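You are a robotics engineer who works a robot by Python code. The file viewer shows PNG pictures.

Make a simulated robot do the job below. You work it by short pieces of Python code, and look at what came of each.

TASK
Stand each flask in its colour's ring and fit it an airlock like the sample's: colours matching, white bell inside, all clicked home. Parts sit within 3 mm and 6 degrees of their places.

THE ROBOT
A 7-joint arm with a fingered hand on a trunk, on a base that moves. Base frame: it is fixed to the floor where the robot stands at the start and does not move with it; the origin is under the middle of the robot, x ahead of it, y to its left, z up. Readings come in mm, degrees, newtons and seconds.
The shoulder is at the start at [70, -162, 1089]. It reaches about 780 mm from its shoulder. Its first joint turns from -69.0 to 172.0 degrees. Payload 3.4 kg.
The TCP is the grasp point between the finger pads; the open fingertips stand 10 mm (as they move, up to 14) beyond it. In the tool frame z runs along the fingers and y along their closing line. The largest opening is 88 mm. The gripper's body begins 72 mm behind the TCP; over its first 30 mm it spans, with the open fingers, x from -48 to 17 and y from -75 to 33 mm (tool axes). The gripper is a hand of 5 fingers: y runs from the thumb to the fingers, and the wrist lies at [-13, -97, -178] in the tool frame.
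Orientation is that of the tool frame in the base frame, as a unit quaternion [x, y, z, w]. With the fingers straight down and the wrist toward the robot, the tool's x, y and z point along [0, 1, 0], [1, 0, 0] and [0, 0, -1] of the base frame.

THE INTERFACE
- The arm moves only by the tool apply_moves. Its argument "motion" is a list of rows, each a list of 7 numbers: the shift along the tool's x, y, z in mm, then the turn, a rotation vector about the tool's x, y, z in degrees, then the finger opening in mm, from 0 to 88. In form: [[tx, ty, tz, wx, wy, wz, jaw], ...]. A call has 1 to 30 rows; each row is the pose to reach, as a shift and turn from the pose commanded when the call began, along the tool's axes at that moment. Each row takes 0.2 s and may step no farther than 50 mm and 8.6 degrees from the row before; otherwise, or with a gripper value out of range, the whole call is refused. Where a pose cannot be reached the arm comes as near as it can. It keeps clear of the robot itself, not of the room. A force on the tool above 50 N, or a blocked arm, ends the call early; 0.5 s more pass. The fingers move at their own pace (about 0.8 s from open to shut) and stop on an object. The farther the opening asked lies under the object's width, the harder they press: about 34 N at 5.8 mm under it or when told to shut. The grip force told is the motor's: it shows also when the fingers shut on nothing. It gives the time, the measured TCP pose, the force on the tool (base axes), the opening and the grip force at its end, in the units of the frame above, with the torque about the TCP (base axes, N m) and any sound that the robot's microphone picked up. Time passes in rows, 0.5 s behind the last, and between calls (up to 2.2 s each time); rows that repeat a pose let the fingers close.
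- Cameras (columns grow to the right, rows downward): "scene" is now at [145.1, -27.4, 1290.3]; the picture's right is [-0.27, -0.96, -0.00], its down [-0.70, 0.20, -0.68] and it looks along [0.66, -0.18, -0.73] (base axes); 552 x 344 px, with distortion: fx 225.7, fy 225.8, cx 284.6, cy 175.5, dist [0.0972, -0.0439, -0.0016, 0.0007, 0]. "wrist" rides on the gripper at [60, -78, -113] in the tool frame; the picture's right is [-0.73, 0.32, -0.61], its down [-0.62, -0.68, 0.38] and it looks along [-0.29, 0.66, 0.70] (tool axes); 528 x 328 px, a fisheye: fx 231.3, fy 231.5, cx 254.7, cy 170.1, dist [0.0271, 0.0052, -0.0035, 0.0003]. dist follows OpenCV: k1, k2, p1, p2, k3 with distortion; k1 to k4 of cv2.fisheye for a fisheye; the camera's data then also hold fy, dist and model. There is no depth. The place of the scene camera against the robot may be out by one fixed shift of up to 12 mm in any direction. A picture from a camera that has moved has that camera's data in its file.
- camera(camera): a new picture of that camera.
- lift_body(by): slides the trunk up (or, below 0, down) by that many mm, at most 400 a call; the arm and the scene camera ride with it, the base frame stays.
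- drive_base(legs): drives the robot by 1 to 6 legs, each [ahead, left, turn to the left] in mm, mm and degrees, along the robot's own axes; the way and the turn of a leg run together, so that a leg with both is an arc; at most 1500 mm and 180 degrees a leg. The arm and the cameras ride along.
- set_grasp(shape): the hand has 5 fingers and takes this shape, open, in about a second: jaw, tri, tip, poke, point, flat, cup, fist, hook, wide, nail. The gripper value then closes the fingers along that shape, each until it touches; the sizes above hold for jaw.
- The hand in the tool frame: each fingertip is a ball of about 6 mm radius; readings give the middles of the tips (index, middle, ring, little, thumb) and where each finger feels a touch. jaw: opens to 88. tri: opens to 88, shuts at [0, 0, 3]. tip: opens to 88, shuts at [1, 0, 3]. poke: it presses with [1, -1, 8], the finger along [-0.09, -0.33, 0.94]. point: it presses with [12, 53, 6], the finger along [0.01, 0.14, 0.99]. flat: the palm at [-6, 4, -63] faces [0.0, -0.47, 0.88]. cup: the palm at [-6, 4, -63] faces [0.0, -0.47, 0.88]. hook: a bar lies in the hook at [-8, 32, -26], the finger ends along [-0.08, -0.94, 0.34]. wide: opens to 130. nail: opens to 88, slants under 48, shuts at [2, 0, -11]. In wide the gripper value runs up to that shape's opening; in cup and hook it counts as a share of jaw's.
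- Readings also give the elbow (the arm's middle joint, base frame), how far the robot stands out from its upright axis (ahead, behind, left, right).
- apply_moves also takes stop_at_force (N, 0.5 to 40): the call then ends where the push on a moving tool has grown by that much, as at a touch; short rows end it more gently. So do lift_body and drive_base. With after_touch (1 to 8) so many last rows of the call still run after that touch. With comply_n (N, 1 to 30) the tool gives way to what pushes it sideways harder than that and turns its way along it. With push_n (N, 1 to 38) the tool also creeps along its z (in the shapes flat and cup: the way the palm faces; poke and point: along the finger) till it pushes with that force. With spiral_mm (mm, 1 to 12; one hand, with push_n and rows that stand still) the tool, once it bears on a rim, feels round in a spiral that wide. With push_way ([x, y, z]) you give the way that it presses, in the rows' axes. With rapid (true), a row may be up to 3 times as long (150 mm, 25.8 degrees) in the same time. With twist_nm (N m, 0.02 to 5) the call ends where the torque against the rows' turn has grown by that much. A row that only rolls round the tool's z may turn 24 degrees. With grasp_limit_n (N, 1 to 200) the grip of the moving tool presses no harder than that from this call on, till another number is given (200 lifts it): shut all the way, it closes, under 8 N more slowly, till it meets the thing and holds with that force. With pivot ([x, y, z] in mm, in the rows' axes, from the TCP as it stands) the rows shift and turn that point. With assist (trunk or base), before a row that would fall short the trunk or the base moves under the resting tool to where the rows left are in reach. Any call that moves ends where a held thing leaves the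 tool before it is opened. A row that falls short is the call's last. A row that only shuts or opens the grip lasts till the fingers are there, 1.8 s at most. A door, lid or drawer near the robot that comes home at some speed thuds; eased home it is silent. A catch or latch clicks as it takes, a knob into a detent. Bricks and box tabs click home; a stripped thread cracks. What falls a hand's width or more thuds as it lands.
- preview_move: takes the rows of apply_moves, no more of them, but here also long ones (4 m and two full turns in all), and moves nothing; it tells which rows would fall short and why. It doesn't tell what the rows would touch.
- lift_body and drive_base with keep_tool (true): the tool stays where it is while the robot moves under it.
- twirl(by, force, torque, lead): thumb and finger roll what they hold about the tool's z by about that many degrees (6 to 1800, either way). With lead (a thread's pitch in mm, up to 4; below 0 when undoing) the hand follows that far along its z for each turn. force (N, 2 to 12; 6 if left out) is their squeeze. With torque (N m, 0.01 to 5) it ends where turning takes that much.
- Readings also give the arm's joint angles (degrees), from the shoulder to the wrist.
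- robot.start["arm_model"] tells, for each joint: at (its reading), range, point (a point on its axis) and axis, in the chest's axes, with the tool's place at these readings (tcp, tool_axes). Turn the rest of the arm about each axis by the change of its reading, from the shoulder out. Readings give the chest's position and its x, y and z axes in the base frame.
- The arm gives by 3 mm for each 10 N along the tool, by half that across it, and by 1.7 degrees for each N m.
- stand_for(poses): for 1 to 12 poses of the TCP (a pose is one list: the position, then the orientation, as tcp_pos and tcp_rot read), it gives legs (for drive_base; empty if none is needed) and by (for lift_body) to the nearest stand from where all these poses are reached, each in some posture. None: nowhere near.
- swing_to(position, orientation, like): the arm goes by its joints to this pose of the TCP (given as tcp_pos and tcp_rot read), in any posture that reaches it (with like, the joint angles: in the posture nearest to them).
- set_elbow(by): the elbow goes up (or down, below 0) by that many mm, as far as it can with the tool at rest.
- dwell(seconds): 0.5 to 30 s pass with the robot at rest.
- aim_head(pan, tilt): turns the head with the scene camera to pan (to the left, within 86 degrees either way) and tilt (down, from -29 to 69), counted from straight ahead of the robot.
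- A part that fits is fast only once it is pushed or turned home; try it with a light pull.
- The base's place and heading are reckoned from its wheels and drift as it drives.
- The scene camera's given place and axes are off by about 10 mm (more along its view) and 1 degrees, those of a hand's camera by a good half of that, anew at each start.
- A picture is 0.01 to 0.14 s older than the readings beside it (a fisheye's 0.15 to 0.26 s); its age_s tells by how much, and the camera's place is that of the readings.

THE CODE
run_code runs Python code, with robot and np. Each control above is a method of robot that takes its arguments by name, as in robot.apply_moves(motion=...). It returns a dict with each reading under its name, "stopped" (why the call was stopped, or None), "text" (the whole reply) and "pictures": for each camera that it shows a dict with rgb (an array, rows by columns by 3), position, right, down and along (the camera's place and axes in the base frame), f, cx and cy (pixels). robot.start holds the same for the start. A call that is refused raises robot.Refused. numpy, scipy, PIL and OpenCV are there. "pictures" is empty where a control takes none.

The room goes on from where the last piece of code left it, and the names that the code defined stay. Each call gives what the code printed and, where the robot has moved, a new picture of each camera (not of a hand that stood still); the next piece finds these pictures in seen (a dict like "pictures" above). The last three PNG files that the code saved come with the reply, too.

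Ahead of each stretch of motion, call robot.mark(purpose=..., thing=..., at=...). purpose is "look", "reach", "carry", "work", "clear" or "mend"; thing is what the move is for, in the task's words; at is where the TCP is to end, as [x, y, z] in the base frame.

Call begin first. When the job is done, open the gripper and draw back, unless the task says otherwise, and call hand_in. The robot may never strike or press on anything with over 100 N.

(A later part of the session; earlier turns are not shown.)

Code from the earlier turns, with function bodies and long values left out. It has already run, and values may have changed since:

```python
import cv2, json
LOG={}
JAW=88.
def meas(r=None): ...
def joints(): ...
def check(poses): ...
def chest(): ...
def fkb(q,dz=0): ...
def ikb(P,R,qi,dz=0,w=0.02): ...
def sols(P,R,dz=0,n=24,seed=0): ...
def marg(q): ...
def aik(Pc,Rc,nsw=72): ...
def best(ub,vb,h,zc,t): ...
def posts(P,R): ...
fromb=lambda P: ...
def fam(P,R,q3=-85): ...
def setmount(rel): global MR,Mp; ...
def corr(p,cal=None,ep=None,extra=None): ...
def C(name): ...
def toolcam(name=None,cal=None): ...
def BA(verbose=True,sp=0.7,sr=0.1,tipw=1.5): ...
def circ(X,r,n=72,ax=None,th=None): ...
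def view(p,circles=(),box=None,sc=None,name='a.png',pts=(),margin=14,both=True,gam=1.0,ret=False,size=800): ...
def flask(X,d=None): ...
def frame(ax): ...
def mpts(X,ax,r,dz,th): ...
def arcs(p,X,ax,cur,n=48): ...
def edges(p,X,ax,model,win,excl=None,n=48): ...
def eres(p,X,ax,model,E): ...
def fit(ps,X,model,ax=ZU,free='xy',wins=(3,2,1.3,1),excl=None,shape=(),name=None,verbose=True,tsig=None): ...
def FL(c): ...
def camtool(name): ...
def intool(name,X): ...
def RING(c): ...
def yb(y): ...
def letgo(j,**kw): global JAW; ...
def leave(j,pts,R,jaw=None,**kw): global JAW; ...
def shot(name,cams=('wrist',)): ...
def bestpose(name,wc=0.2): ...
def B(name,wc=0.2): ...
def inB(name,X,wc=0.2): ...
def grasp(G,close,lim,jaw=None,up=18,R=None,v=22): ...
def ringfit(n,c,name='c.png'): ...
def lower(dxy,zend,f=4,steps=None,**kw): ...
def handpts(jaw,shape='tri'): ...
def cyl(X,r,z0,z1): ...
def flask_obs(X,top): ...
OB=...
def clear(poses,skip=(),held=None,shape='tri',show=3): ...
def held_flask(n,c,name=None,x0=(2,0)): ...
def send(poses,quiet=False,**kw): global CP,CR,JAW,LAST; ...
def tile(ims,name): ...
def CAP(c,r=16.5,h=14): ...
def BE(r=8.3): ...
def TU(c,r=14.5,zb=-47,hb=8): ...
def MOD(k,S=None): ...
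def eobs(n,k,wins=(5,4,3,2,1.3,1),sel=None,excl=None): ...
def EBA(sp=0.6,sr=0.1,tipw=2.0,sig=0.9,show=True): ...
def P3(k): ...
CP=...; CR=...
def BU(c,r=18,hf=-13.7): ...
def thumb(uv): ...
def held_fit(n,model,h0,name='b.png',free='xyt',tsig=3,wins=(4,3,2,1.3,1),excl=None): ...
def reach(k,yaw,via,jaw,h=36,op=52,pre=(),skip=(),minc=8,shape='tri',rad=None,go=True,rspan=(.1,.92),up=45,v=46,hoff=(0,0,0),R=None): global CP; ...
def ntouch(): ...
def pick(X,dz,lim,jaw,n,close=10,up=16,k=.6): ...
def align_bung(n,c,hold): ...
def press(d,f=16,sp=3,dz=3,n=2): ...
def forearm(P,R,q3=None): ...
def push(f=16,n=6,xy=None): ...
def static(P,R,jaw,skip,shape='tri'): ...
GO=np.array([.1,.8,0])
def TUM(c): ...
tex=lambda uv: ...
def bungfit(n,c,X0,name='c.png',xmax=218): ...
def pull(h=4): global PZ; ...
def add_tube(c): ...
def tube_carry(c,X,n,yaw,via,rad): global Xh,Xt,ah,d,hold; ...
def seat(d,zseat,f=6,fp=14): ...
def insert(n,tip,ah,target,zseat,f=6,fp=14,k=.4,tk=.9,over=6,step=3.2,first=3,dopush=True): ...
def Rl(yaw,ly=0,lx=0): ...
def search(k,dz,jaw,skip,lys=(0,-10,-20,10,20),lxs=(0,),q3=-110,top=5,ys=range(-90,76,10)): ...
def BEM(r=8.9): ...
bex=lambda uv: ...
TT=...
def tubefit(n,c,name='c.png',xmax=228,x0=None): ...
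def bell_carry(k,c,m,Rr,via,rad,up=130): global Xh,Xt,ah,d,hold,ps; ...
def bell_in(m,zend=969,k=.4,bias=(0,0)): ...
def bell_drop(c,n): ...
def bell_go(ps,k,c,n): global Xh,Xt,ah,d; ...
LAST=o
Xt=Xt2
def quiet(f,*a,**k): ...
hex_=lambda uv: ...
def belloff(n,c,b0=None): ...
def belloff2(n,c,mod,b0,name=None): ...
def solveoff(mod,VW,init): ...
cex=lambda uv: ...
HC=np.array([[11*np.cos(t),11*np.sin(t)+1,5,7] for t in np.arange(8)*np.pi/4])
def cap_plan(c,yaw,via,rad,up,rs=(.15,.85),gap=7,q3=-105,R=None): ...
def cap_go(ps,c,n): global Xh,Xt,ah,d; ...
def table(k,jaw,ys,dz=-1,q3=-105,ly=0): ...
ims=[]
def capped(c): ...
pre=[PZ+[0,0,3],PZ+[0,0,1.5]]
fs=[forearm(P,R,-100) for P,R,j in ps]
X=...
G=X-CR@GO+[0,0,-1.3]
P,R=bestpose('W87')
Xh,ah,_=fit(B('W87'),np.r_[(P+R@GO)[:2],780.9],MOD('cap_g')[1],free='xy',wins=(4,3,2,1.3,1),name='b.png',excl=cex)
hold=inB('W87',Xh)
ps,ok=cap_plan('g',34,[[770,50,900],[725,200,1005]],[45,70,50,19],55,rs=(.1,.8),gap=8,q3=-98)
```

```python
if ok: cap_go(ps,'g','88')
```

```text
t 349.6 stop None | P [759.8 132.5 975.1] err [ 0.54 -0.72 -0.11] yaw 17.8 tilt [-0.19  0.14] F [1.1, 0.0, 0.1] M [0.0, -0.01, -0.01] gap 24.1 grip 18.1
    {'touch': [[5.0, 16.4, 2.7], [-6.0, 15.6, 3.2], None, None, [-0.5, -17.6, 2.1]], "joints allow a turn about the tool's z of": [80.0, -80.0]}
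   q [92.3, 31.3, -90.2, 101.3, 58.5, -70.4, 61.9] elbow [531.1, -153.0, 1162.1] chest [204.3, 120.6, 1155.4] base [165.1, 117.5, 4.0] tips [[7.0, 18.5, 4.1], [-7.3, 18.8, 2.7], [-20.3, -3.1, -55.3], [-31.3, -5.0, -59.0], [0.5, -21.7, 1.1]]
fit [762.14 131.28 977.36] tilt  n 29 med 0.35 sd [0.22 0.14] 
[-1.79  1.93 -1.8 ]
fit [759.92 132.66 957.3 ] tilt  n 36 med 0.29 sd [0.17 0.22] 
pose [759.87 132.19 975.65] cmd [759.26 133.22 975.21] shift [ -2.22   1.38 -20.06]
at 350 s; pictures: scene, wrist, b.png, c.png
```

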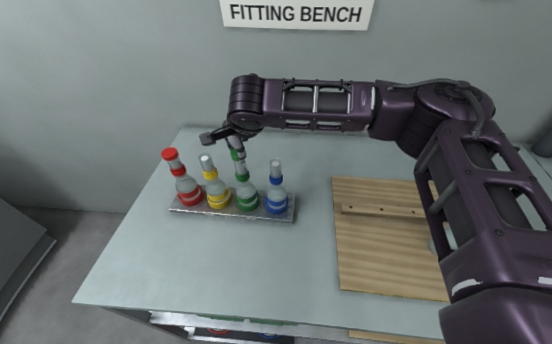

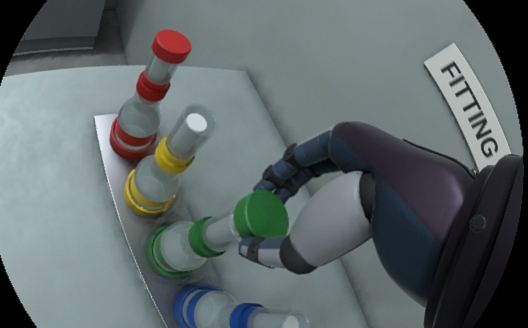

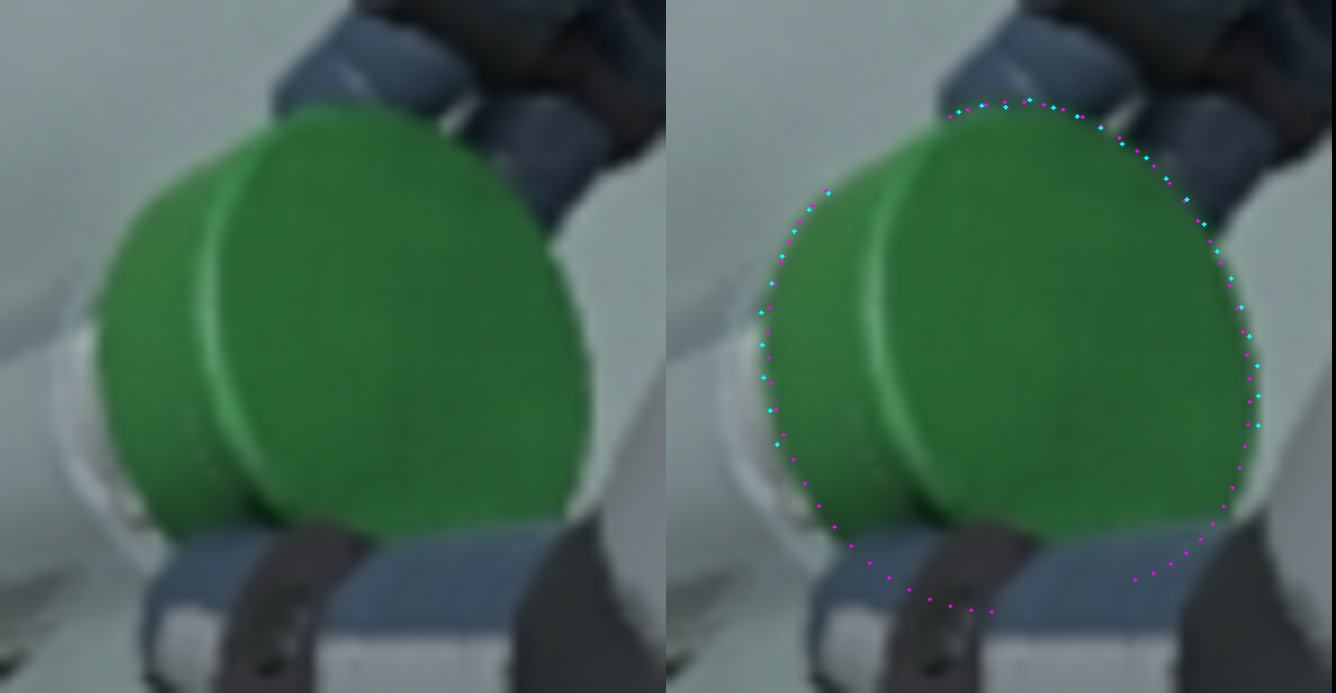

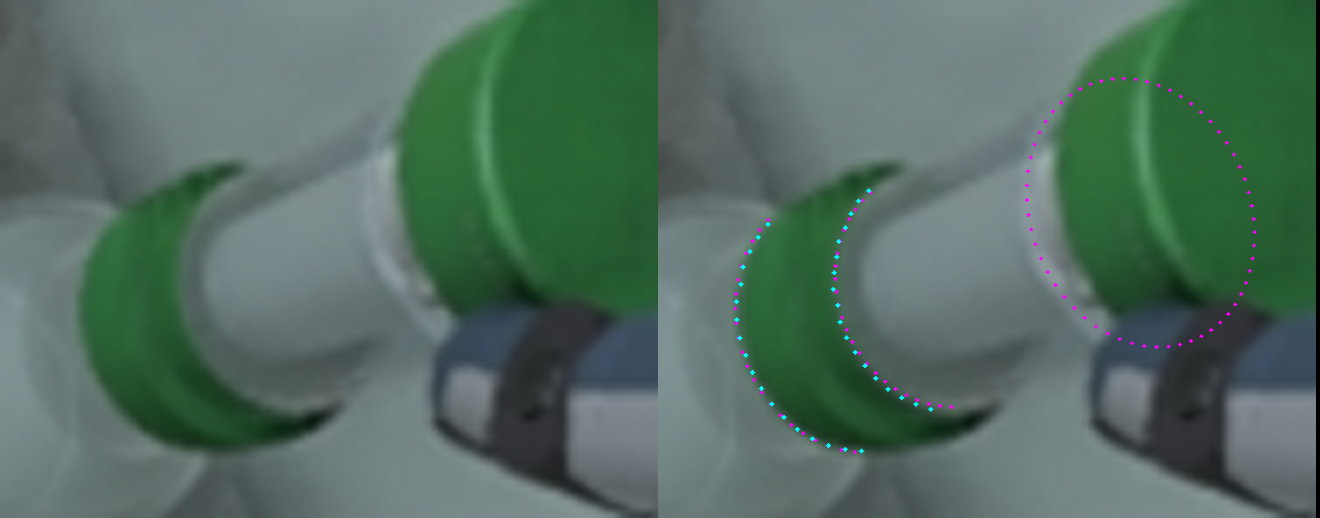

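```python
def CM(c,r=17.84,h=11.7): return [(r,0,'far',c+'i',-.05),(r,-h,'near',c+'i',.1),(r-.7,-.3,'near','ridge',.15)]
for n,c in [('W82','r'),('W83','r'),('W85','r'),('W87','g'),('W88','g')]:
    P,R=bestpose(n)
    Xq,aq,_=fit(B(n),P+R@[0,1,-1.5],CM(c),ax=-R[:,2],free='xyzt',tsig=4,wins=(4,3,2,1.3,1),name='b.png' if n=='W88' else 'a.png',excl=cex,verbose=False);print(n,inB(n,Xq),np.degrees(R.T@aq)[:2])
```

```text
W82 [ 1.72 -0.73 -3.57] [0.02 1.34]
W83 [ 0.77 -0.95 -3.95] [-1.74  1.24]
W85 [ 0.48 -0.73 -3.79] [-0.71  0.67]
W87 [ 0.7  -1.21 -4.19] [0.73 1.69]
W88 [ 0.12 -1.61 -6.46] [-0.78  2.31]
at 350 s; pictures: a.png, b.png
```

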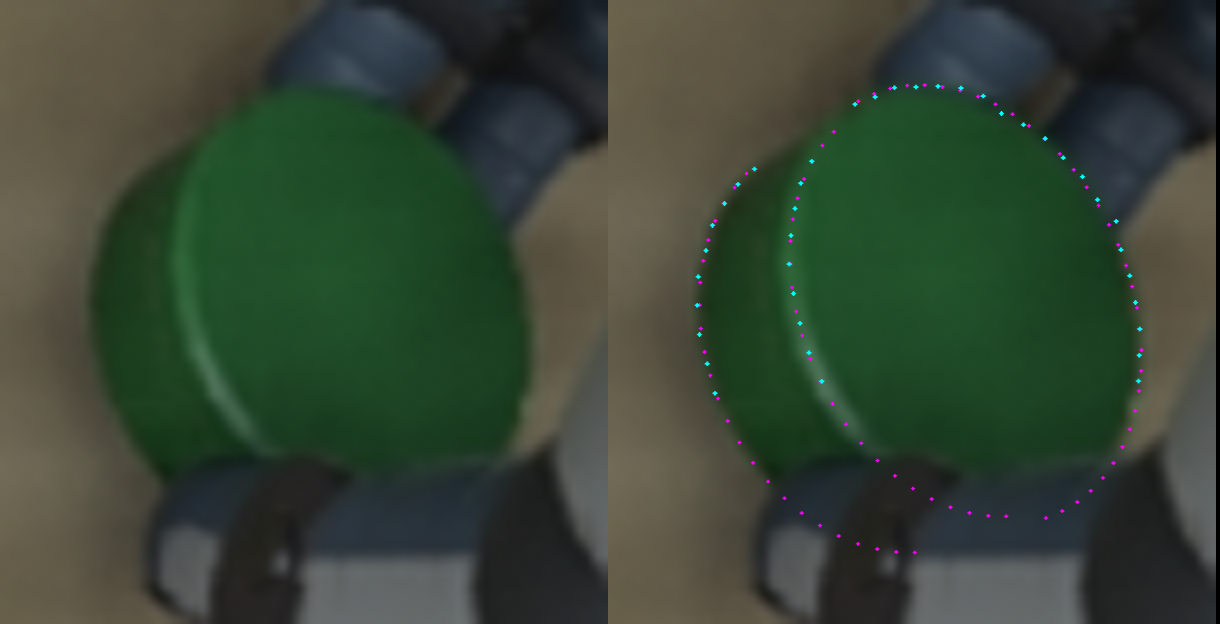

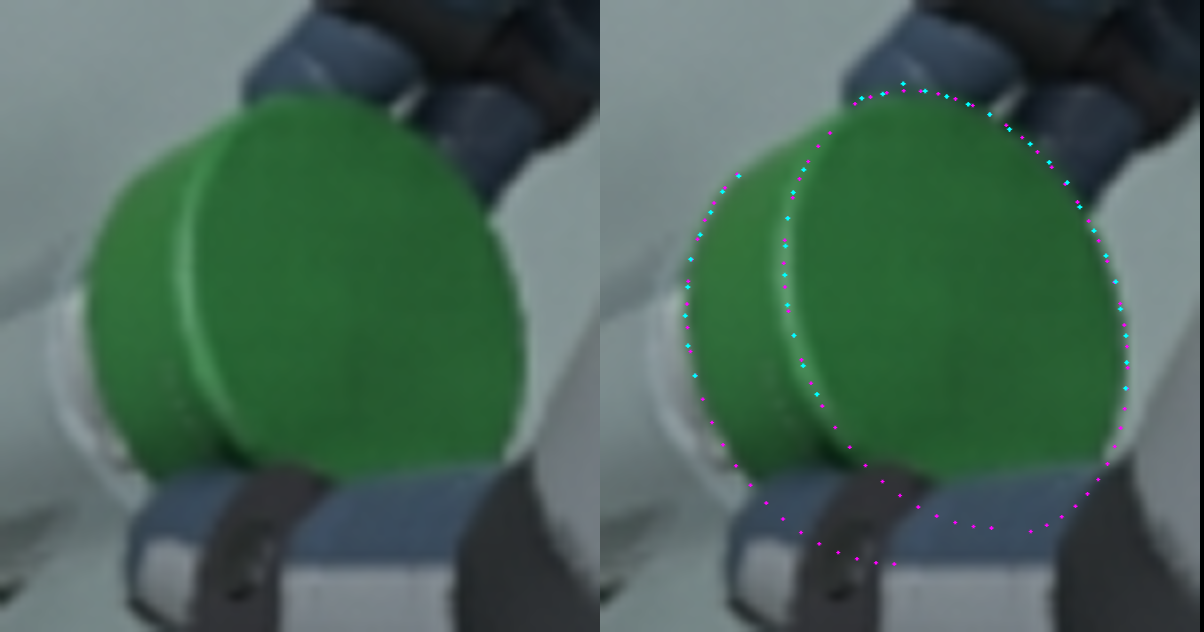

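```python
robot.mark(purpose='work',thing='green cap',at=[760.,133.,958.])
P,R=bestpose('W88');hold=np.array([-.85,.6,-3.6]);Xh=P+R@hold;print(Xh,Xt)
Xt=np.r_[(Xt[:2]*.6+np.array([759.7,133.6])*.4),957.3]
h=insert('W88',Xh-[0,0,11.7],-R[:,2],Xt,957.8,f=5,fp=16,first=3,step=3,dopush=True,tk=.7,k=.4)
```

```text
[760.59 131.76 979.16] [759.92 132.66 957.3 ]
shift [-0.54  0.88] turn [-0.11 -0.13  0.  ]
t 351.6 stop stopped in row 7: the force on the tool changed by as much as was asked; the commanded pose now lies on the row's line, as far along as the tool got | P [757.8 133.5 965.1] err [-0.7  -0.57  0.48] yaw 17.8 tilt [-0.03  0.16] F [0.4, -0.3, 2.2] M [0.0, -0.06, 0.02] gap 24.4 grip 18.4
    {'touch': [[4.6, 16.3, 2.6], [-5.9, 15.8, 2.9], None, None, [0.0, -17.1, 2.8]], "joints allow a turn about the tool's z of": [80.0, -90.0], 'stopped in row 7': "the force on the tool changed by as much as was asked; the commanded pose now lies on the row's line, as far along as the tool got"}
z 965.1 expected 957.8 HEARD None
at 352 s; pictures: scene, wrist
```

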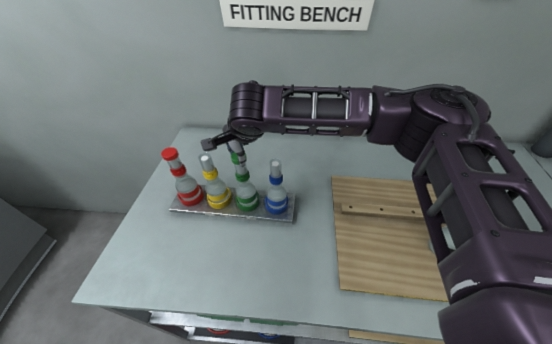

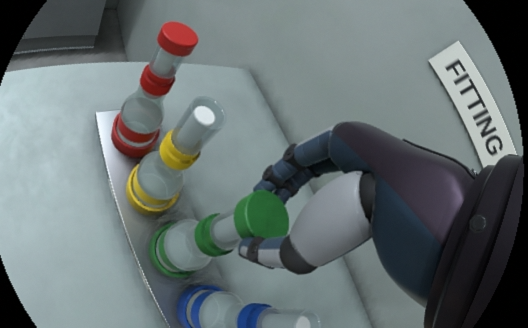

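```python
shot('89');P,R=bestpose('W89')
Xq,aq,_=fit(B('W89'),P+R@hold,CM('g'),ax=-R[:,2],free='xyzt',tsig=4,wins=(4,3,2,1.3,1),name='b.png',excl=cex,verbose=False);print(inB('W89',Xq),np.degrees(R.T@aq)[:2])
Xq2,_,_=fit(B('W89'),np.r_[(P+R@hold)[:2],969.0],MOD('cap_g')[1],free='xy',wins=(4,3,2,1.3,1),excl=cex);print(inB('W89',Xq2))
Xt2,_,_=fit(B('W89'),Xt,TUM('g')[1:2]+[(18,-65.3,'near','gi',.2)],free='xy',excl=lambda uv:uv[0]>227,name='c.png',wins=(3,2,1.3,1))
print(P,P+R@hold,Xt2-Xq2)
```

```text
[-0.03 -2.16 -6.74] [-1.02  1.05]
fit [759.43 133.16 969.  ] tilt  n 29 med 0.25 sd [0.18 0.15] 
[-1.14  0.17 -3.85]
fit [760.29 133.55 957.3 ] tilt  n 36 med 0.33 sd [0.19 0.17] 
[758.91 134.21 965.15] [759.75 133.57 968.75] [  0.86   0.39 -11.7 ]
at 352 s; pictures: b.png, c.png
```

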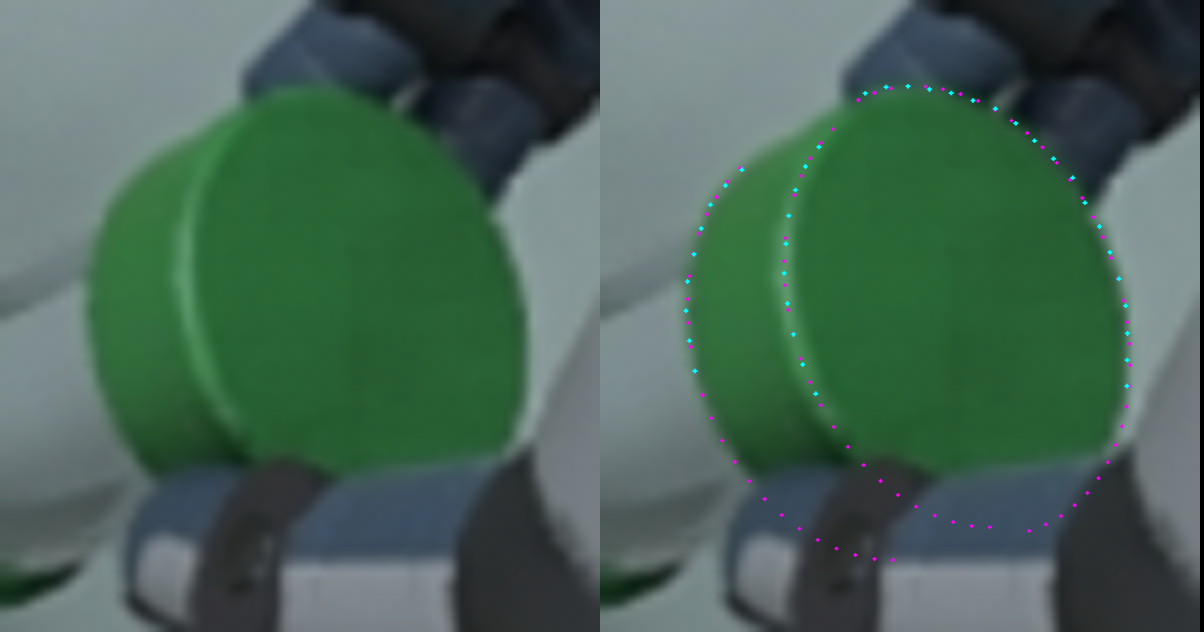

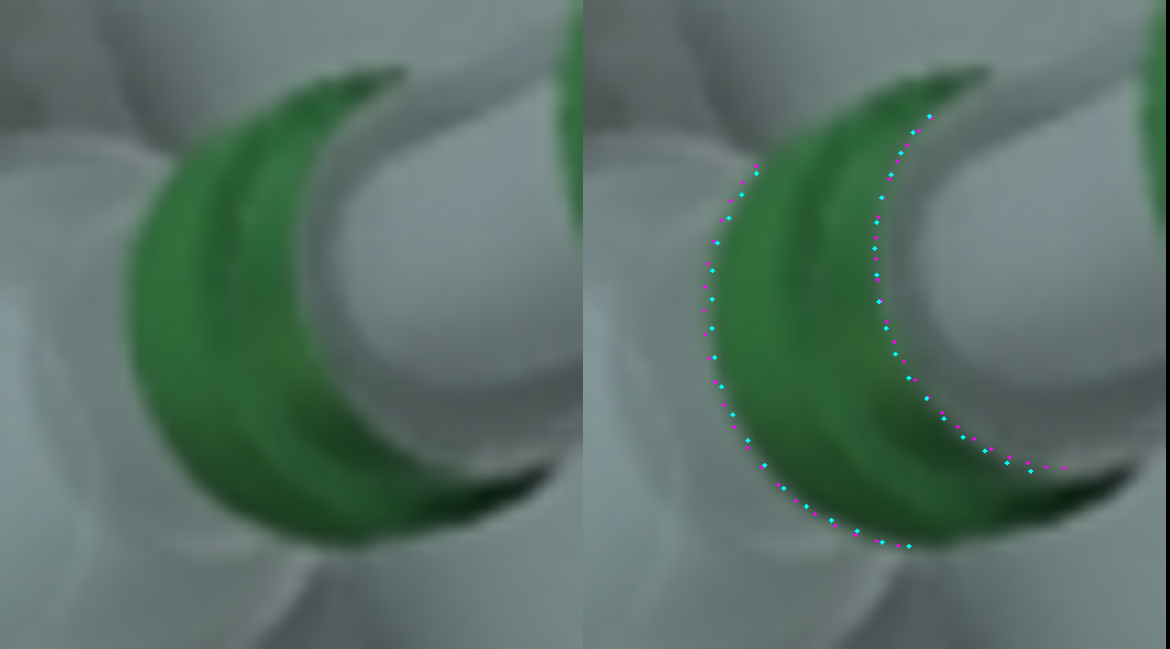

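```python
def nudge(dxy,zseat,f=5,fp=16):
    T=CP+[dxy[0],dxy[1],0];D=CP[2]-(zseat-6)
    zs=[-1,-.5]+list(np.linspace(0,D,int(np.ceil(D/2.8))+1)[1:])
    send([(T-[0,0,z],CR,JAW) for z in zs],stop_at_force=f)
    z=meas()[0][2];h=LAST.get('heard');print('z',z,'expected',zseat,'HEARD',h)
    if h is None and z<zseat+2.5: push(fp,6);h=LAST.get('heard')
    return h
h=nudge((1.4,.5),957.8)
```

```text
t 353.6 stop stopped in row 7: the force on the tool changed by as much as was asked; the commanded pose now lies on the row's line, as far along as the tool got | P [759.7 133.6 957.6] err [-0.28 -1.25  0.98] yaw 17.8 tilt [-0.16 -0.03] F [-0.4, -0.1, 1.5] M [0.02, -0.05, -0.02] gap 24.9 grip 18.2
    {'touch': [[7.3, 16.2, 2.9], [-6.0, 16.6, 3.4], None, None, [0.1, -17.9, 1.8]], "joints allow a turn about the tool's z of": [80.0, -90.0], 'stopped in row 7': "the force on the tool changed by as much as was asked; the commanded pose now lies on the row's line, as far along as the tool got"}
z 957.6 expected 957.8 HEARD None
t 355.3 stop None | P [760.2 134.  955. ] err [ 0.13 -0.19  9.05] yaw 17.8 tilt [0.3  0.21] F [0.9, -1.6, 15.4] M [0.01, -0.01, 0.0] gap 26.3 grip 18.3
    {'mean force': [0.71, -1.06, 11.9], 'touch': [[5.6, 15.9, 3.2], [-5.7, 16.1, 2.2], None, None, [-0.3, -17.7, 1.7]], "joints allow a turn about the tool's z of": [80.0, -90.0], 'heard': 'snap'}
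took 1.7 cmd [760.07 134.19 945.95] HEARD snap
at 355 s; pictures: scene, wrist
```

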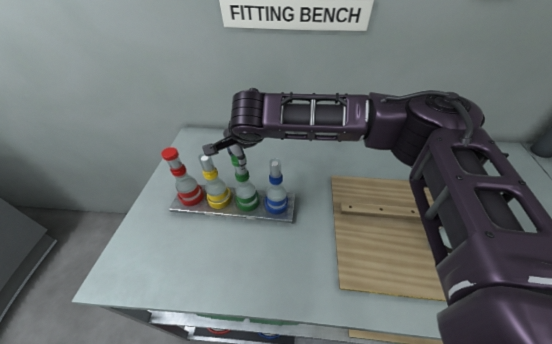

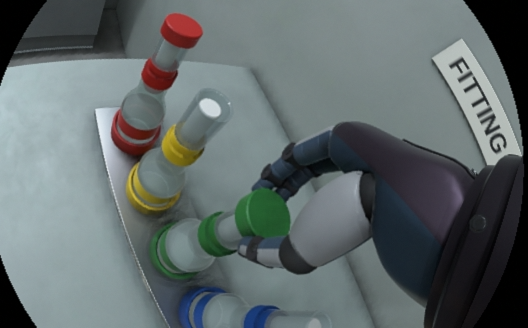

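```python
pull(5.5);print(PZ,CP)
shot('90')
capped('g')
pre=[PZ+[0,0,3],PZ+[0,0,1.6]]
for yaw,via,rad in [(-8,[[715,60,1005],[705,-170,955],[632,-255,925],[619,-243,850]],[30,70,70,40,30]),(-8,[[700,60,1005],[660,-190,1000],[619,-246,960],[619,-243,850]],[30,70,50,40,30])]:
    ps=reach('cap_b',yaw,via,46,h=28,op=48,pre=pre,go=False,rad=rad,up=50,rspan=(.1,.6))
    clear(ps,skip=('fl_g',),show=5)
    fs=[forearm(P,R,-100) for P,R,j in ps];print(min(f[0] for f in fs),[f[1][3:].astype(int).tolist() for f in fs[3:]])
```

```text
t 356.2 stop None | P [760.7 135.3 961. ] err [0.63 1.11 0.5 ] yaw 17.7 tilt [-0.25  0.04] F [-0.4, 0.1, -1.5] M [-0.02, 0.03, -0.03] gap 25.8 grip 18.1
    {'mean force': [0.23, -0.35, -1.37], 'touch': [[7.1, 16.0, 3.4], [-4.8, 16.5, 2.7], None, None, [1.2, -18.2, 1.3]], "joints allow a turn about the tool's z of": [80.0, -90.0]}
[760.07 134.19 955.  ] [760.07 134.19 960.5 ]
25 rows: every row is in reach
clearance [('fl_g', -7.8, 1, [0.0, -15.0, -6.0]), ('sample', 15.2, 17, [2.0, -35.0, -22.0]), ('cap_b', 20.4, 24, [7.0, 29.0, 3.0])]
clearance [('sample', 15.2, 17, [2.0, -35.0, -22.0]), ('cap_b', 20.4, 24, [7.0, 29.0, 3.0]), ('rack', 33.7, 24, [8.0, 31.0, -1.0]), ('fl_y', 38.7, 2, [9.0, 39.0, -14.0]), ('fl_b', 39.3, 6, [0.0, -30.0, 2.0])]
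51.6 [[101, 60, -64, 66], [101, 63, -65, 65], [105, 66, -65, 63], [110, 65, -66, 64], [114, 64, -69, 65], [117, 63, -70, 66], [119, 63, -71, 65], [120, 63, -72, 64], [120, 62, -71, 62], [120, 61, -71, 60], [118, 60, -70, 59], [116, 60, -68, 56], [112, 62, -63, 48], [108, 65, -57, 40], [107, 68, -53, 33], [106, 71, -47, 27], [106, 69, -33, 32], [105, 60, -24, 45], [104, 48, -19, 59], [103, 37, -16, 72], [102, 30, -15, 79], [101, 26, -15, 83]]
25 rows: every row is in reach
clearance [('fl_g', -7.8, 1, [0.0, -15.0, -6.0]), ('sample', 19.3, 21, [62.0, -82.0, -118.0]), ('cap_b', 20.4, 24, [7.0, 29.0, 3.0])]
clearance [('sample', 19.3, 21, [62.0, -82.0, -118.0]), ('cap_b', 20.4, 24, [7.0, 29.0, 3.0]), ('rack', 33.7, 24, [8.0, 31.0, -1.0]), ('fl_y', 38.7, 2, [9.0, 39.0, -14.0]), ('fl_b', 39.8, 6, [0.0, -30.0, 2.0])]
51.6 [[101, 60, -64, 66], [101, 64, -65, 65], [105, 66, -65, 63], [111, 65, -67, 64], [116, 64, -69, 66], [120, 63, -70, 67], [122, 63, -72, 66], [123, 63, -73, 64], [124, 63, -74, 62], [125, 63, -74, 59], [124, 63, -75, 56], [122, 63, -75, 52], [118, 66, -73, 41], [114, 68, -71, 31], [111, 70, -65, 24], [110, 71, -50, 25], [108, 68, -34, 34], [106, 60, -25, 45], [104, 48, -19, 59], [103, 37, -16, 72], [102, 30, -15, 79], [101, 26, -15, 83]]
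at 356 s; pictures: scene, wrist
```

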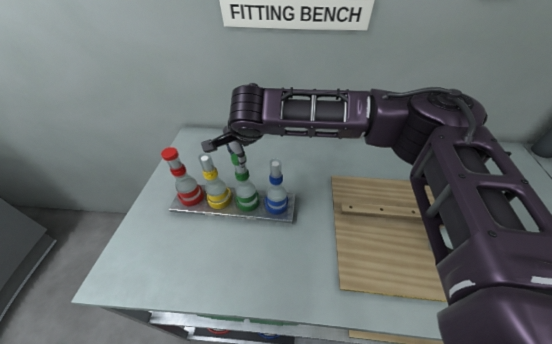

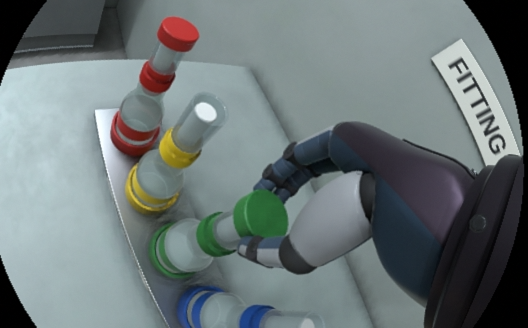

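```python
def smooth(ps,a=.55):
    out=[];P=ps[0][0].copy()
    for Pq,R,j in ps:
        P=P+(Pq-P)*a;out.append((P.copy(),R,j))
    return out
ps=reach('cap_b',-7,[[700,60,1005],[668,-190,1003],[624,-259,975],[619,-243,850]],46,h=28,op=48,pre=pre,go=False,rad=[30,70,50,40,30],up=50,rspan=(.1,.6),v=42)
c2=clear(smooth(ps),skip=('fl_g',),show=4)
if check(ps) and clear(ps,skip=('fl_g',),show=5)>14 and c2>14:
    robot.mark(purpose='clear',thing='green cap',at=[float(x) for x in pre[-1]])
    send(ps[:3]);print(LAST.get('heard'))
    robot.mark(purpose='reach',thing='blue cap',at=[float(x) for x in P3('cap_b')])
    send(ps[3:]);joints();shot('91',('wrist','scene'))
    X,_,_=fit(B('W91'),P3('cap_b'),MOD('cap_b')[1],free='xy',wins=(5,3,2,1.3,1),name='b.png',excl=cex);print(X,P3('cap_b'),bestpose('W91',0)[0],CP)
```

```text
27 rows: every row is in reach
clearance [('fl_g', -7.8, 1, [0.0, -15.0, -6.0]), ('sample', 20.2, 23, [62.0, -82.0, -118.0]), ('cap_b', 20.4, 26, [7.0, 29.0, 3.0])]
clearance [('sample', 19.9, 24, [62.0, -82.0, -118.0]), ('cap_b', 27.2, 26, [7.0, 29.0, 3.0]), ('fl_b', 35.6, 7, [0.0, -30.0, 2.0]), ('rack', 37.5, 26, [7.0, 29.0, 3.0])]
27 rows: every row is in reach
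clearance [('sample', 20.2, 23, [62.0, -82.0, -118.0]), ('cap_b', 20.4, 26, [7.0, 29.0, 3.0]), ('rack', 33.6, 26, [8.0, 31.0, -1.0]), ('fl_y', 38.7, 2, [9.0, 39.0, -14.0]), ('fl_b', 39.7, 6, [0.0, -30.0, 2.0])]
t 358.1 stop None | P [760.  134.6 957.3] err [-0.07  0.41  0.7 ] yaw 17.8 tilt [-0.25  0.04] F [1.0, 0.2, 0.3] M [-0.02, 0.02, 0.01] gap 48.0 grip 0.0
    {"joints allow a turn about the tool's z of": [80.0, -90.0]}
None
t 363.5 stop None | P [ 527.1 -404.4  809. ] err [ 1.12 -0.11  0.11] yaw -23.2 tilt [ 0.06 -0.1 ] F [-0.1, 0.2, -0.3] M [-0.01, 0.0, 0.01] gap 46.2 grip 0.1
    {"joints allow a turn about the tool's z of": [120.0, 0.0]}
   q [95.0, 111.4, -125.9, 101.7, 51.7, -25.7, 43.5] elbow [178.8, -341.4, 1124.8] chest [200.8, 118.7, 1152.6] base [165.1, 117.5, 4.0] tips [[7.2, 28.7, 2.9], [-7.0, 28.8, 3.3], [-21.4, -5.5, -45.5], [-30.8, -6.9, -52.2], [1.1, -29.7, 2.9]]
fit [ 526.31 -405.23  780.89] tilt  n 35 med 0.11 sd [0.11 0.12] 
[ 526.31 -405.23  780.89] [ 526.75 -404.51  780.89] [ 526.69 -404.3   808.73] [ 525.98 -404.29  808.89]
at 363 s; pictures: scene, wrist, b.png
```

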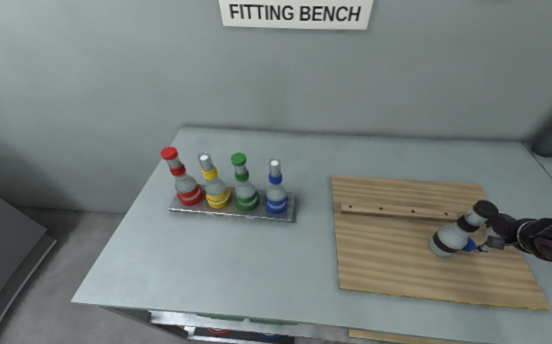

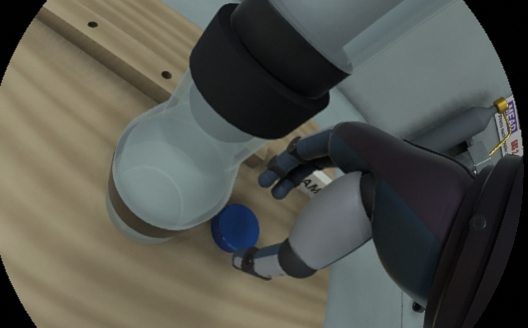

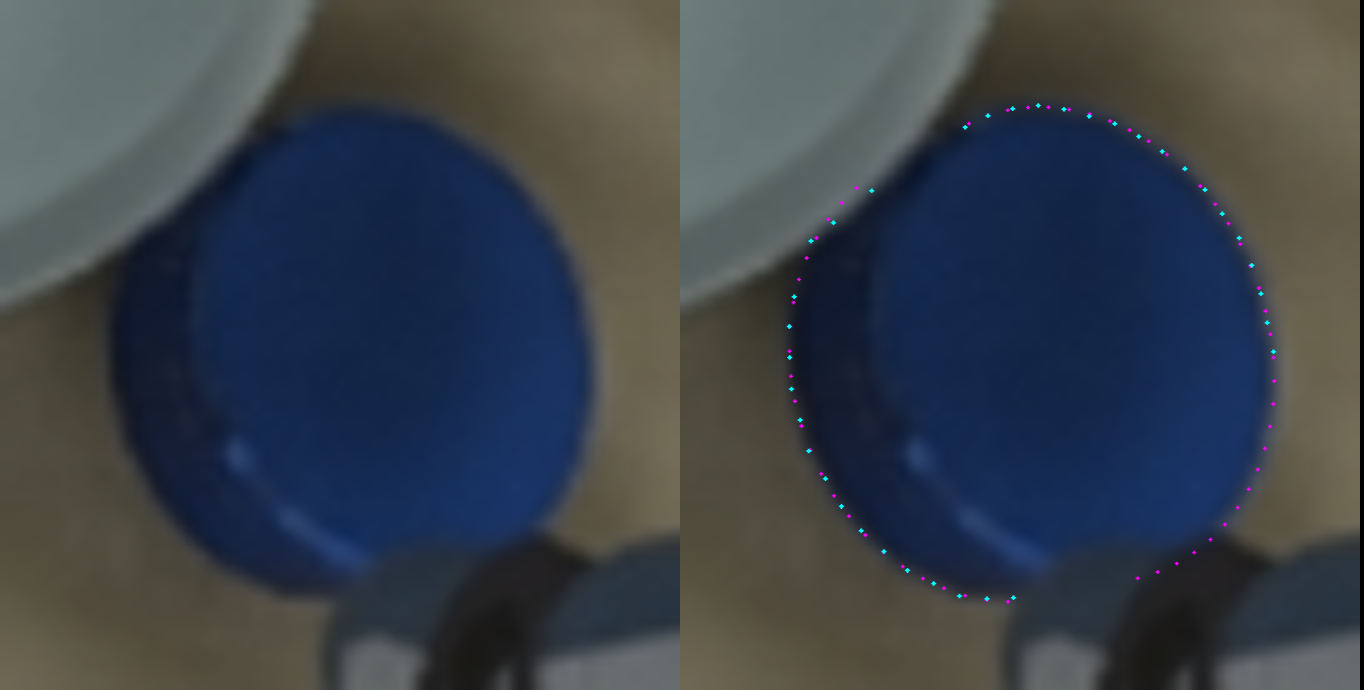

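```python
G=X-CR@GO+[0,0,-1.2];print(static(G,CR,46,['cap_b']),forearm(G,CR))
pick(X,-1.2,18,46,'W91',close=10,up=14)
shot('92');P,R=bestpose('W92')
Xh,ah,_=fit(B('W92'),np.r_[(P+R@GO)[:2],780.9],MOD('cap_b')[1],free='xy',wins=(4,3,2,1.3,1),name='b.png',excl=cex);hold=inB('W92',Xh);print(Xh,hold,P)
Xq,aq,_=fit(B('W92'),Xh,CM('b'),ax=-R[:,2],free='xyzt',tsig=4,wins=(3,2,1.3,1),excl=cex,verbose=False);print(inB('W92',Xq),np.degrees(R.T@aq)[:2])
ps,ok=cap_plan('b',32,[[624,-259,980],[668,-190,1005]],[30,40,50,19],70,rs=(.45,.9),gap=8,q3=-118)
print(clear(smooth(ps)[:-3],skip=('cap_b',),held=HC))
```

```text
(19, 'rack') (47.8, array([  84.,  105., -126.,   98.,   35.,  -17.,   66.]))
5 rows: every row is in reach
t 366.0 stop None | P [ 525.  -404.8  779.6] err [-0.1   0.2  -0.09] yaw -23.1 tilt [ 0.16 -0.03] F [-0.2, 0.0, 0.3] M [0.01, -0.04, 0.01] gap 25.3 grip 18.0
    {'touch': [[6.6, 17.2, 3.1], [-6.0, 17.3, 2.8], None, None, [-0.3, -18.0, 1.9]], "joints allow a turn about the tool's z of": [140.0, 0.0]}
fit [ 526.3  -405.77  780.9 ] tilt  n 29 med 0.16 sd [0.15 0.13] 
[ 526.3  -405.77  780.9 ] [ 0.14  1.34 -0.9 ] [ 525.02 -405.38  779.99]
[ 1.06 -0.3  -3.39] [-1.65  2.11]
24 rows: every row is in reach
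clearance [('sample', 21.6, 2, [62.0, -82.0, -118.0]), ('fl_b', 22.4, 20, [11.0, 1.0, 5.0]), ('rack', 29.6, 0, [9.0, 30.0, -20.0]), ('cap_y', 35.0, 0, [-37.0, 12.0, -32.0]), ('sign', 48.6, 0, [-10.0, 34.0, -36.0])]
forearm 48.7 q4 [99, 101, 104, 107, 107, 107, 109, 112, 117, 121, 124, 126, 126, 126, 124, 122, 120, 118, 116, 115, 113, 113, 113, 113] q6 [-16, -19, -29, -49, -81, -87, -87, -84, -81, -78, -74, -71, -68, -65, -62, -59, -57, -56, -55, -55, -54, -54, -54, -54]
clearance [('sample', 21.1, 3, [62.0, -82.0, -118.0]), ('fl_b', 25.2, 20, [11.0, 1.0, 5.0]), ('rack', 29.6, 0, [9.0, 30.0, -20.0])]
21.08183109275638
at 366 s; pictures: scene, wrist, b.png
```

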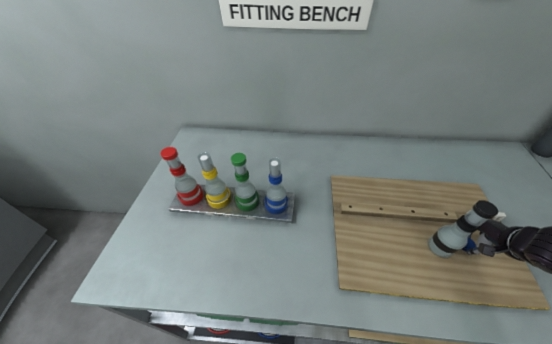

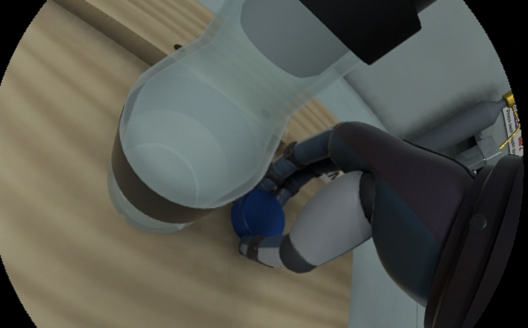

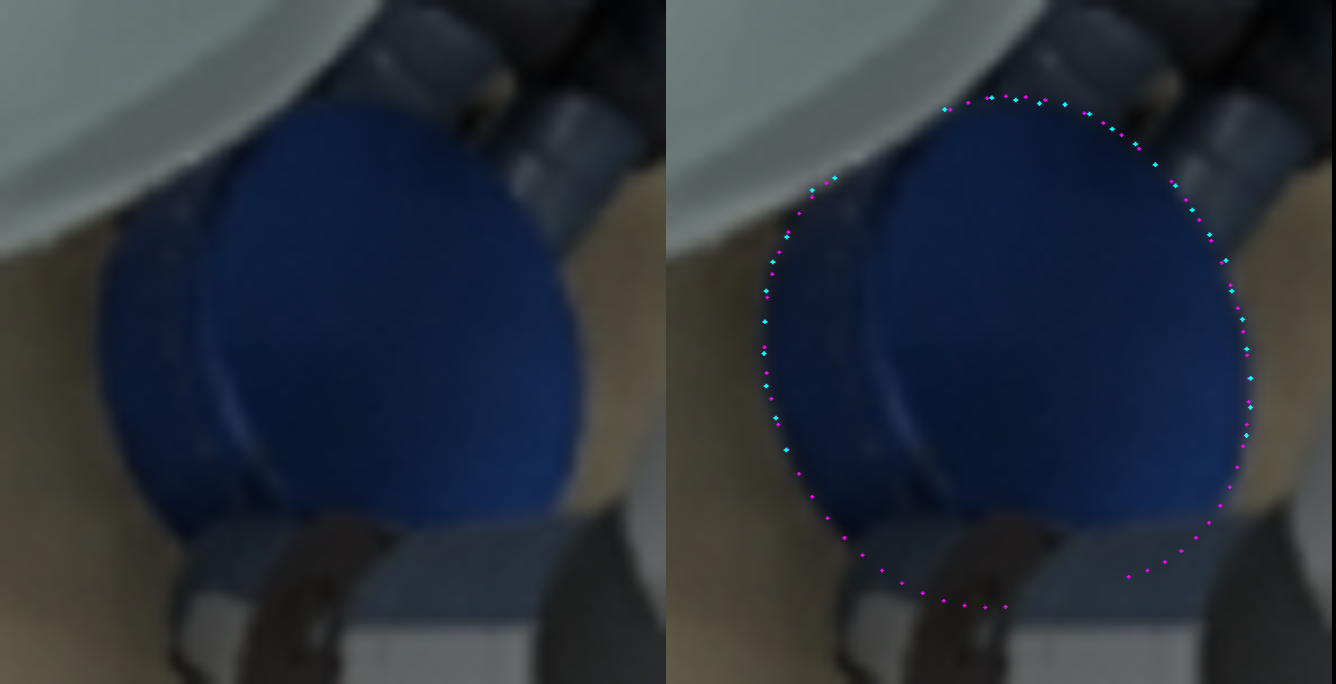

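```python
ps,ok=cap_plan('b',32,[[630,-260,925],[715,-215,955],[705,120,1002]],[30,40,60,60,19],65,rs=(.35,.9),gap=8,q3=-118)
c2=clear(smooth(ps)[:-3],skip=('cap_b',),held=HC)
if ok and c2>15: cap_go(ps,'b','93')
```

```text
23 rows: every row is in reach
clearance [('sample', 21.0, 2, [62.0, -82.0, -118.0]), ('fl_b', 23.0, 19, [11.0, 1.0, 5.0]), ('rack', 29.7, 0, [9.0, 28.0, -14.0]), ('cap_y', 35.1, 0, [-37.0, 12.0, -32.0]), ('sign', 48.6, 0, [-10.0, 34.0, -36.0])]
forearm 48.7 q4 [99, 101, 104, 105, 104, 101, 101, 105, 110, 114, 117, 119, 119, 119, 118, 117, 116, 115, 114, 113, 113, 113, 113] q6 [-16, -20, -30, -50, -69, -65, -62, -62, -63, -63, -62, -62, -60, -59, -58, -56, -54, -54, -55, -54, -54, -54, -54]
clearance [('sample', 19.5, 3, [62.0, -82.0, -118.0]), ('fl_b', 25.6, 19, [11.0, 1.0, 5.0]), ('rack', 29.7, 0, [9.0, 28.0, -14.0])]
t 371.7 stop None | P [731.5  47.7 977.3] err [-0.85 -0.8   1.2 ] yaw 15.4 tilt [-0.09  0.07] F [0.0, 0.2, -0.2] M [0.01, -0.01, -0.01] gap 24.1 grip 18.1
    {'touch': [[7.2, 16.4, 2.7], [-5.6, 17.4, 2.6], None, None, [0.9, -16.7, 1.6]], "joints allow a turn about the tool's z of": [90.0, -90.0]}
   q [88.4, 47.2, -85.6, 114.0, 57.2, -72.2, 59.6] elbow [491.3, -229.2, 1150.5] chest [203.0, 121.4, 1158.5] base [165.1, 117.5, 4.0] tips [[8.1, 19.1, 3.2], [-8.9, 18.9, 4.1], [-22.4, -2.2, -54.9], [-30.8, -4.2, -59.4], [-0.2, -20.8, 2.6]]
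fit [732.84  48.13 977.63] tilt  n 30 med 0.15 sd [0.16 0.13] 
[-0.11  1.19 -0.9 ]
fit [731.88  49.25 957.3 ] tilt  n 39 med 0.32 sd [0.16 0.22] 
pose [731.5   47.78 976.88] cmd [732.35  48.5  976.1 ] shift [ -0.96   1.13 -20.33]
at 372 s; pictures: scene, wrist, b.png, c.png
```

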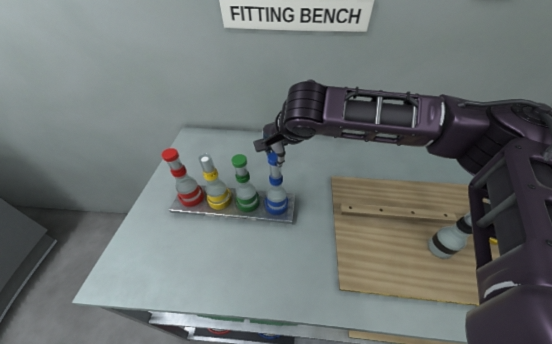

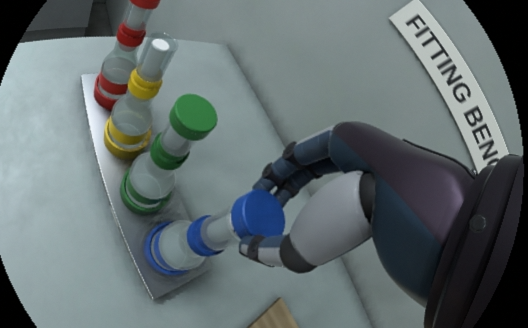

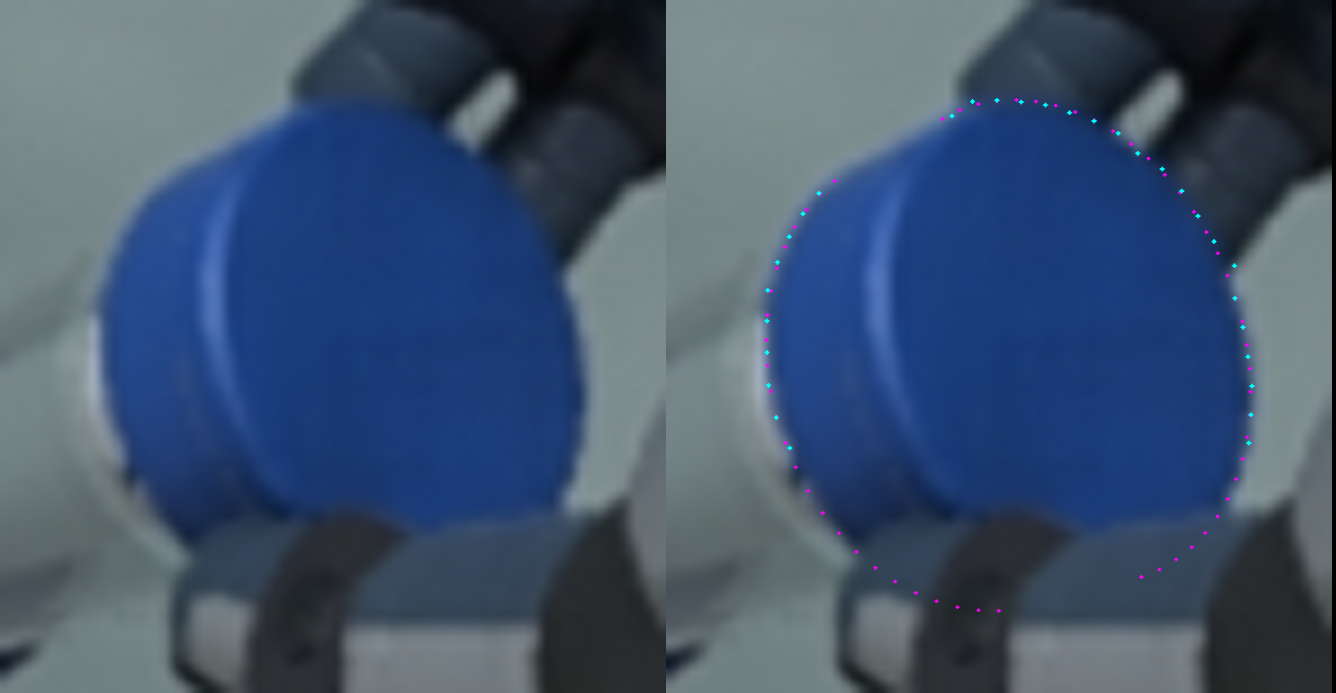

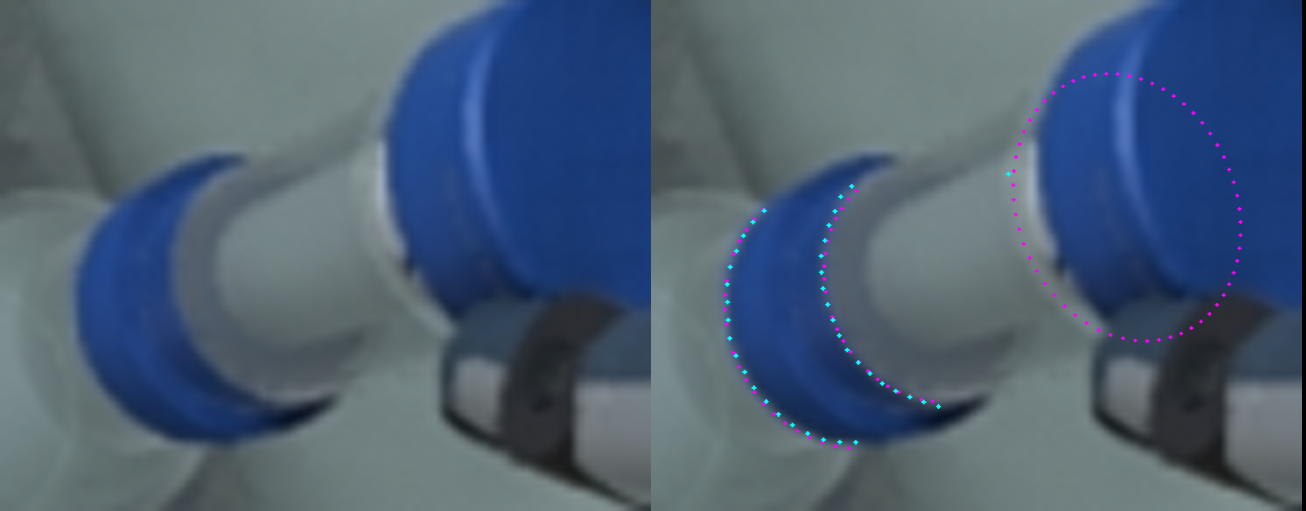

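```python
robot.mark(purpose='work',thing='blue cap',at=[732.,49.,960.])
P,R=bestpose('W93');hold=np.array([0.1,.75,-1.4]);Xh=P+R@hold;print(Xh,Xt)
h=insert('W93',Xh-[0,0,11.7],-R[:,2],Xt+[.35,0,0],960,f=5,fp=16,first=3,step=3,dopush=True,tk=.7,k=.4)
```

```text
[732.36  48.21 978.12] [731.88  49.25 957.3 ]
shift [-0.48  0.76] turn [-0.05 -0.01  0.  ]
t 373.8 stop stopped in row 8: the force on the tool changed by as much as was asked; the commanded pose now lies on the row's line, as far along as the tool got | P [731.   50.  964.1] err [-0.79  0.64 -0.83] yaw 15.4 tilt [0. 0.] F [0.3, -1.4, 0.4] M [-0.05, -0.06, 0.06] gap 24.2 grip 18.4
    {'touch': [[6.8, 17.2, 2.5], [-6.4, 16.6, 4.2], None, None, [-0.9, -16.7, 2.4]], "joints allow a turn about the tool's z of": [100.0, -90.0], 'stopped in row 8': "the force on the tool changed by as much as was asked; the commanded pose now lies on the row's line, as far along as the tool got"}
z 964.1 expected 960 HEARD None
at 374 s; pictures: scene, wrist
```

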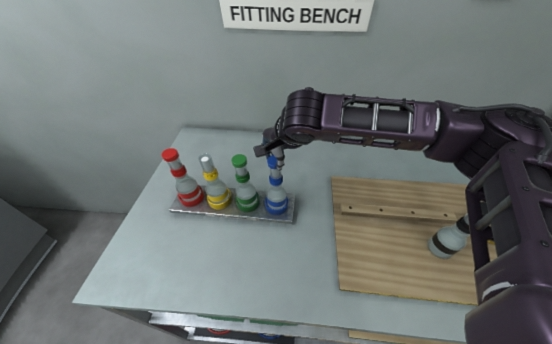

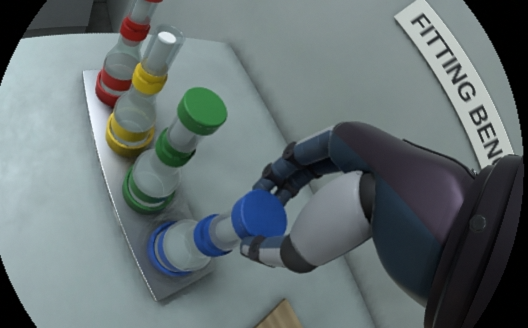

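```python
shot('94');P,R=bestpose('W94')
Xq,aq,_=fit(B('W94'),P+R@hold,CM('b'),ax=-R[:,2],free='xyzt',tsig=4,wins=(4,3,2,1.3,1),name='b.png',excl=cex,verbose=False);tl=np.degrees(R.T@aq)[:2];print(inB('W94',Xq),tl)
Xq2,_,_=fit(B('W94'),P+R@hold,MOD('cap_b')[1],free='xy',wins=(4,3,2,1.3,1),excl=cex);print(inB('W94',Xq2))
Xt2,_,_=fit(B('W94'),Xt,TUM('b')[1:2]+[(18,-65.3,'near','bi',.2)],free='xy',excl=lambda uv:uv[0]>227,name='c.png',wins=(3,2,1.3,1))
dd=Xt2-Xq2;print(dd)
if np.abs(tl).max()<4 and np.hypot(*dd[:2])<1.6:
    T=CP+[.4,-.5,0]
    send([(T-[0,0,z],CR,JAW) for z in(2,4.5,7,9.5,12)],stop_at_force=6)
    z=meas()[0][2];print(z,LAST.get('heard'))
    if LAST.get('heard') is None and z<962: push(16,6)
```

```text
[ 0.92 -0.61 -3.91] [3.49 1.11]
fit [733.57  49.15 966.47] tilt  n 24 med 0.45 sd [0.31 0.28] 
[-1.28  1.65 -1.4 ]
fit [732.14  48.84 957.3 ] tilt  n 36 med 0.33 sd [0.15 0.19] 
[-1.43 -0.32 -9.17]
t 375.4 stop stopped in row 5: the force on the tool changed by as much as was asked; the commanded pose now lies on the row's line, as far along as the tool got | P [731.6  49.9 960.7] err [-0.61  0.9   1.43] yaw 15.4 tilt [0. 0.] F [0.8, 0.6, 3.0] M [-0.02, -0.05, 0.01] gap 24.1 grip 17.6
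    {'touch': [[5.2, 17.0, 2.7], [-5.6, 17.7, 3.8], None, None, [-1.4, -18.4, 2.5]], "joints allow a turn about the tool's z of": [100.0, -90.0], 'stopped in row 5': "the force on the tool changed by as much as was asked; the commanded pose now lies on the row's line, as far along as the tool got"}
960.7 None
t 377.1 stop None | P [731.   51.3 956.8] err [-1.24  2.27  7.78] yaw 15.7 tilt [0.64 0.09] F [1.2, -2.0, 16.2] M [0.01, -0.06, 0.02] gap 24.3 grip 18.2
    {'mean force': [1.42, -0.73, 12.07], 'touch': [[6.5, 17.4, 2.9], [-4.4, 16.7, 3.0], None, None, [-1.1, -17.2, 2.6]], "joints allow a turn about the tool's z of": [100.0, -90.0], 'heard': 'snap'}
took 1.7 cmd [732.24  49.03 949.02] HEARD snap
at 377 s; pictures: scene, wrist, b.png, c.png
```

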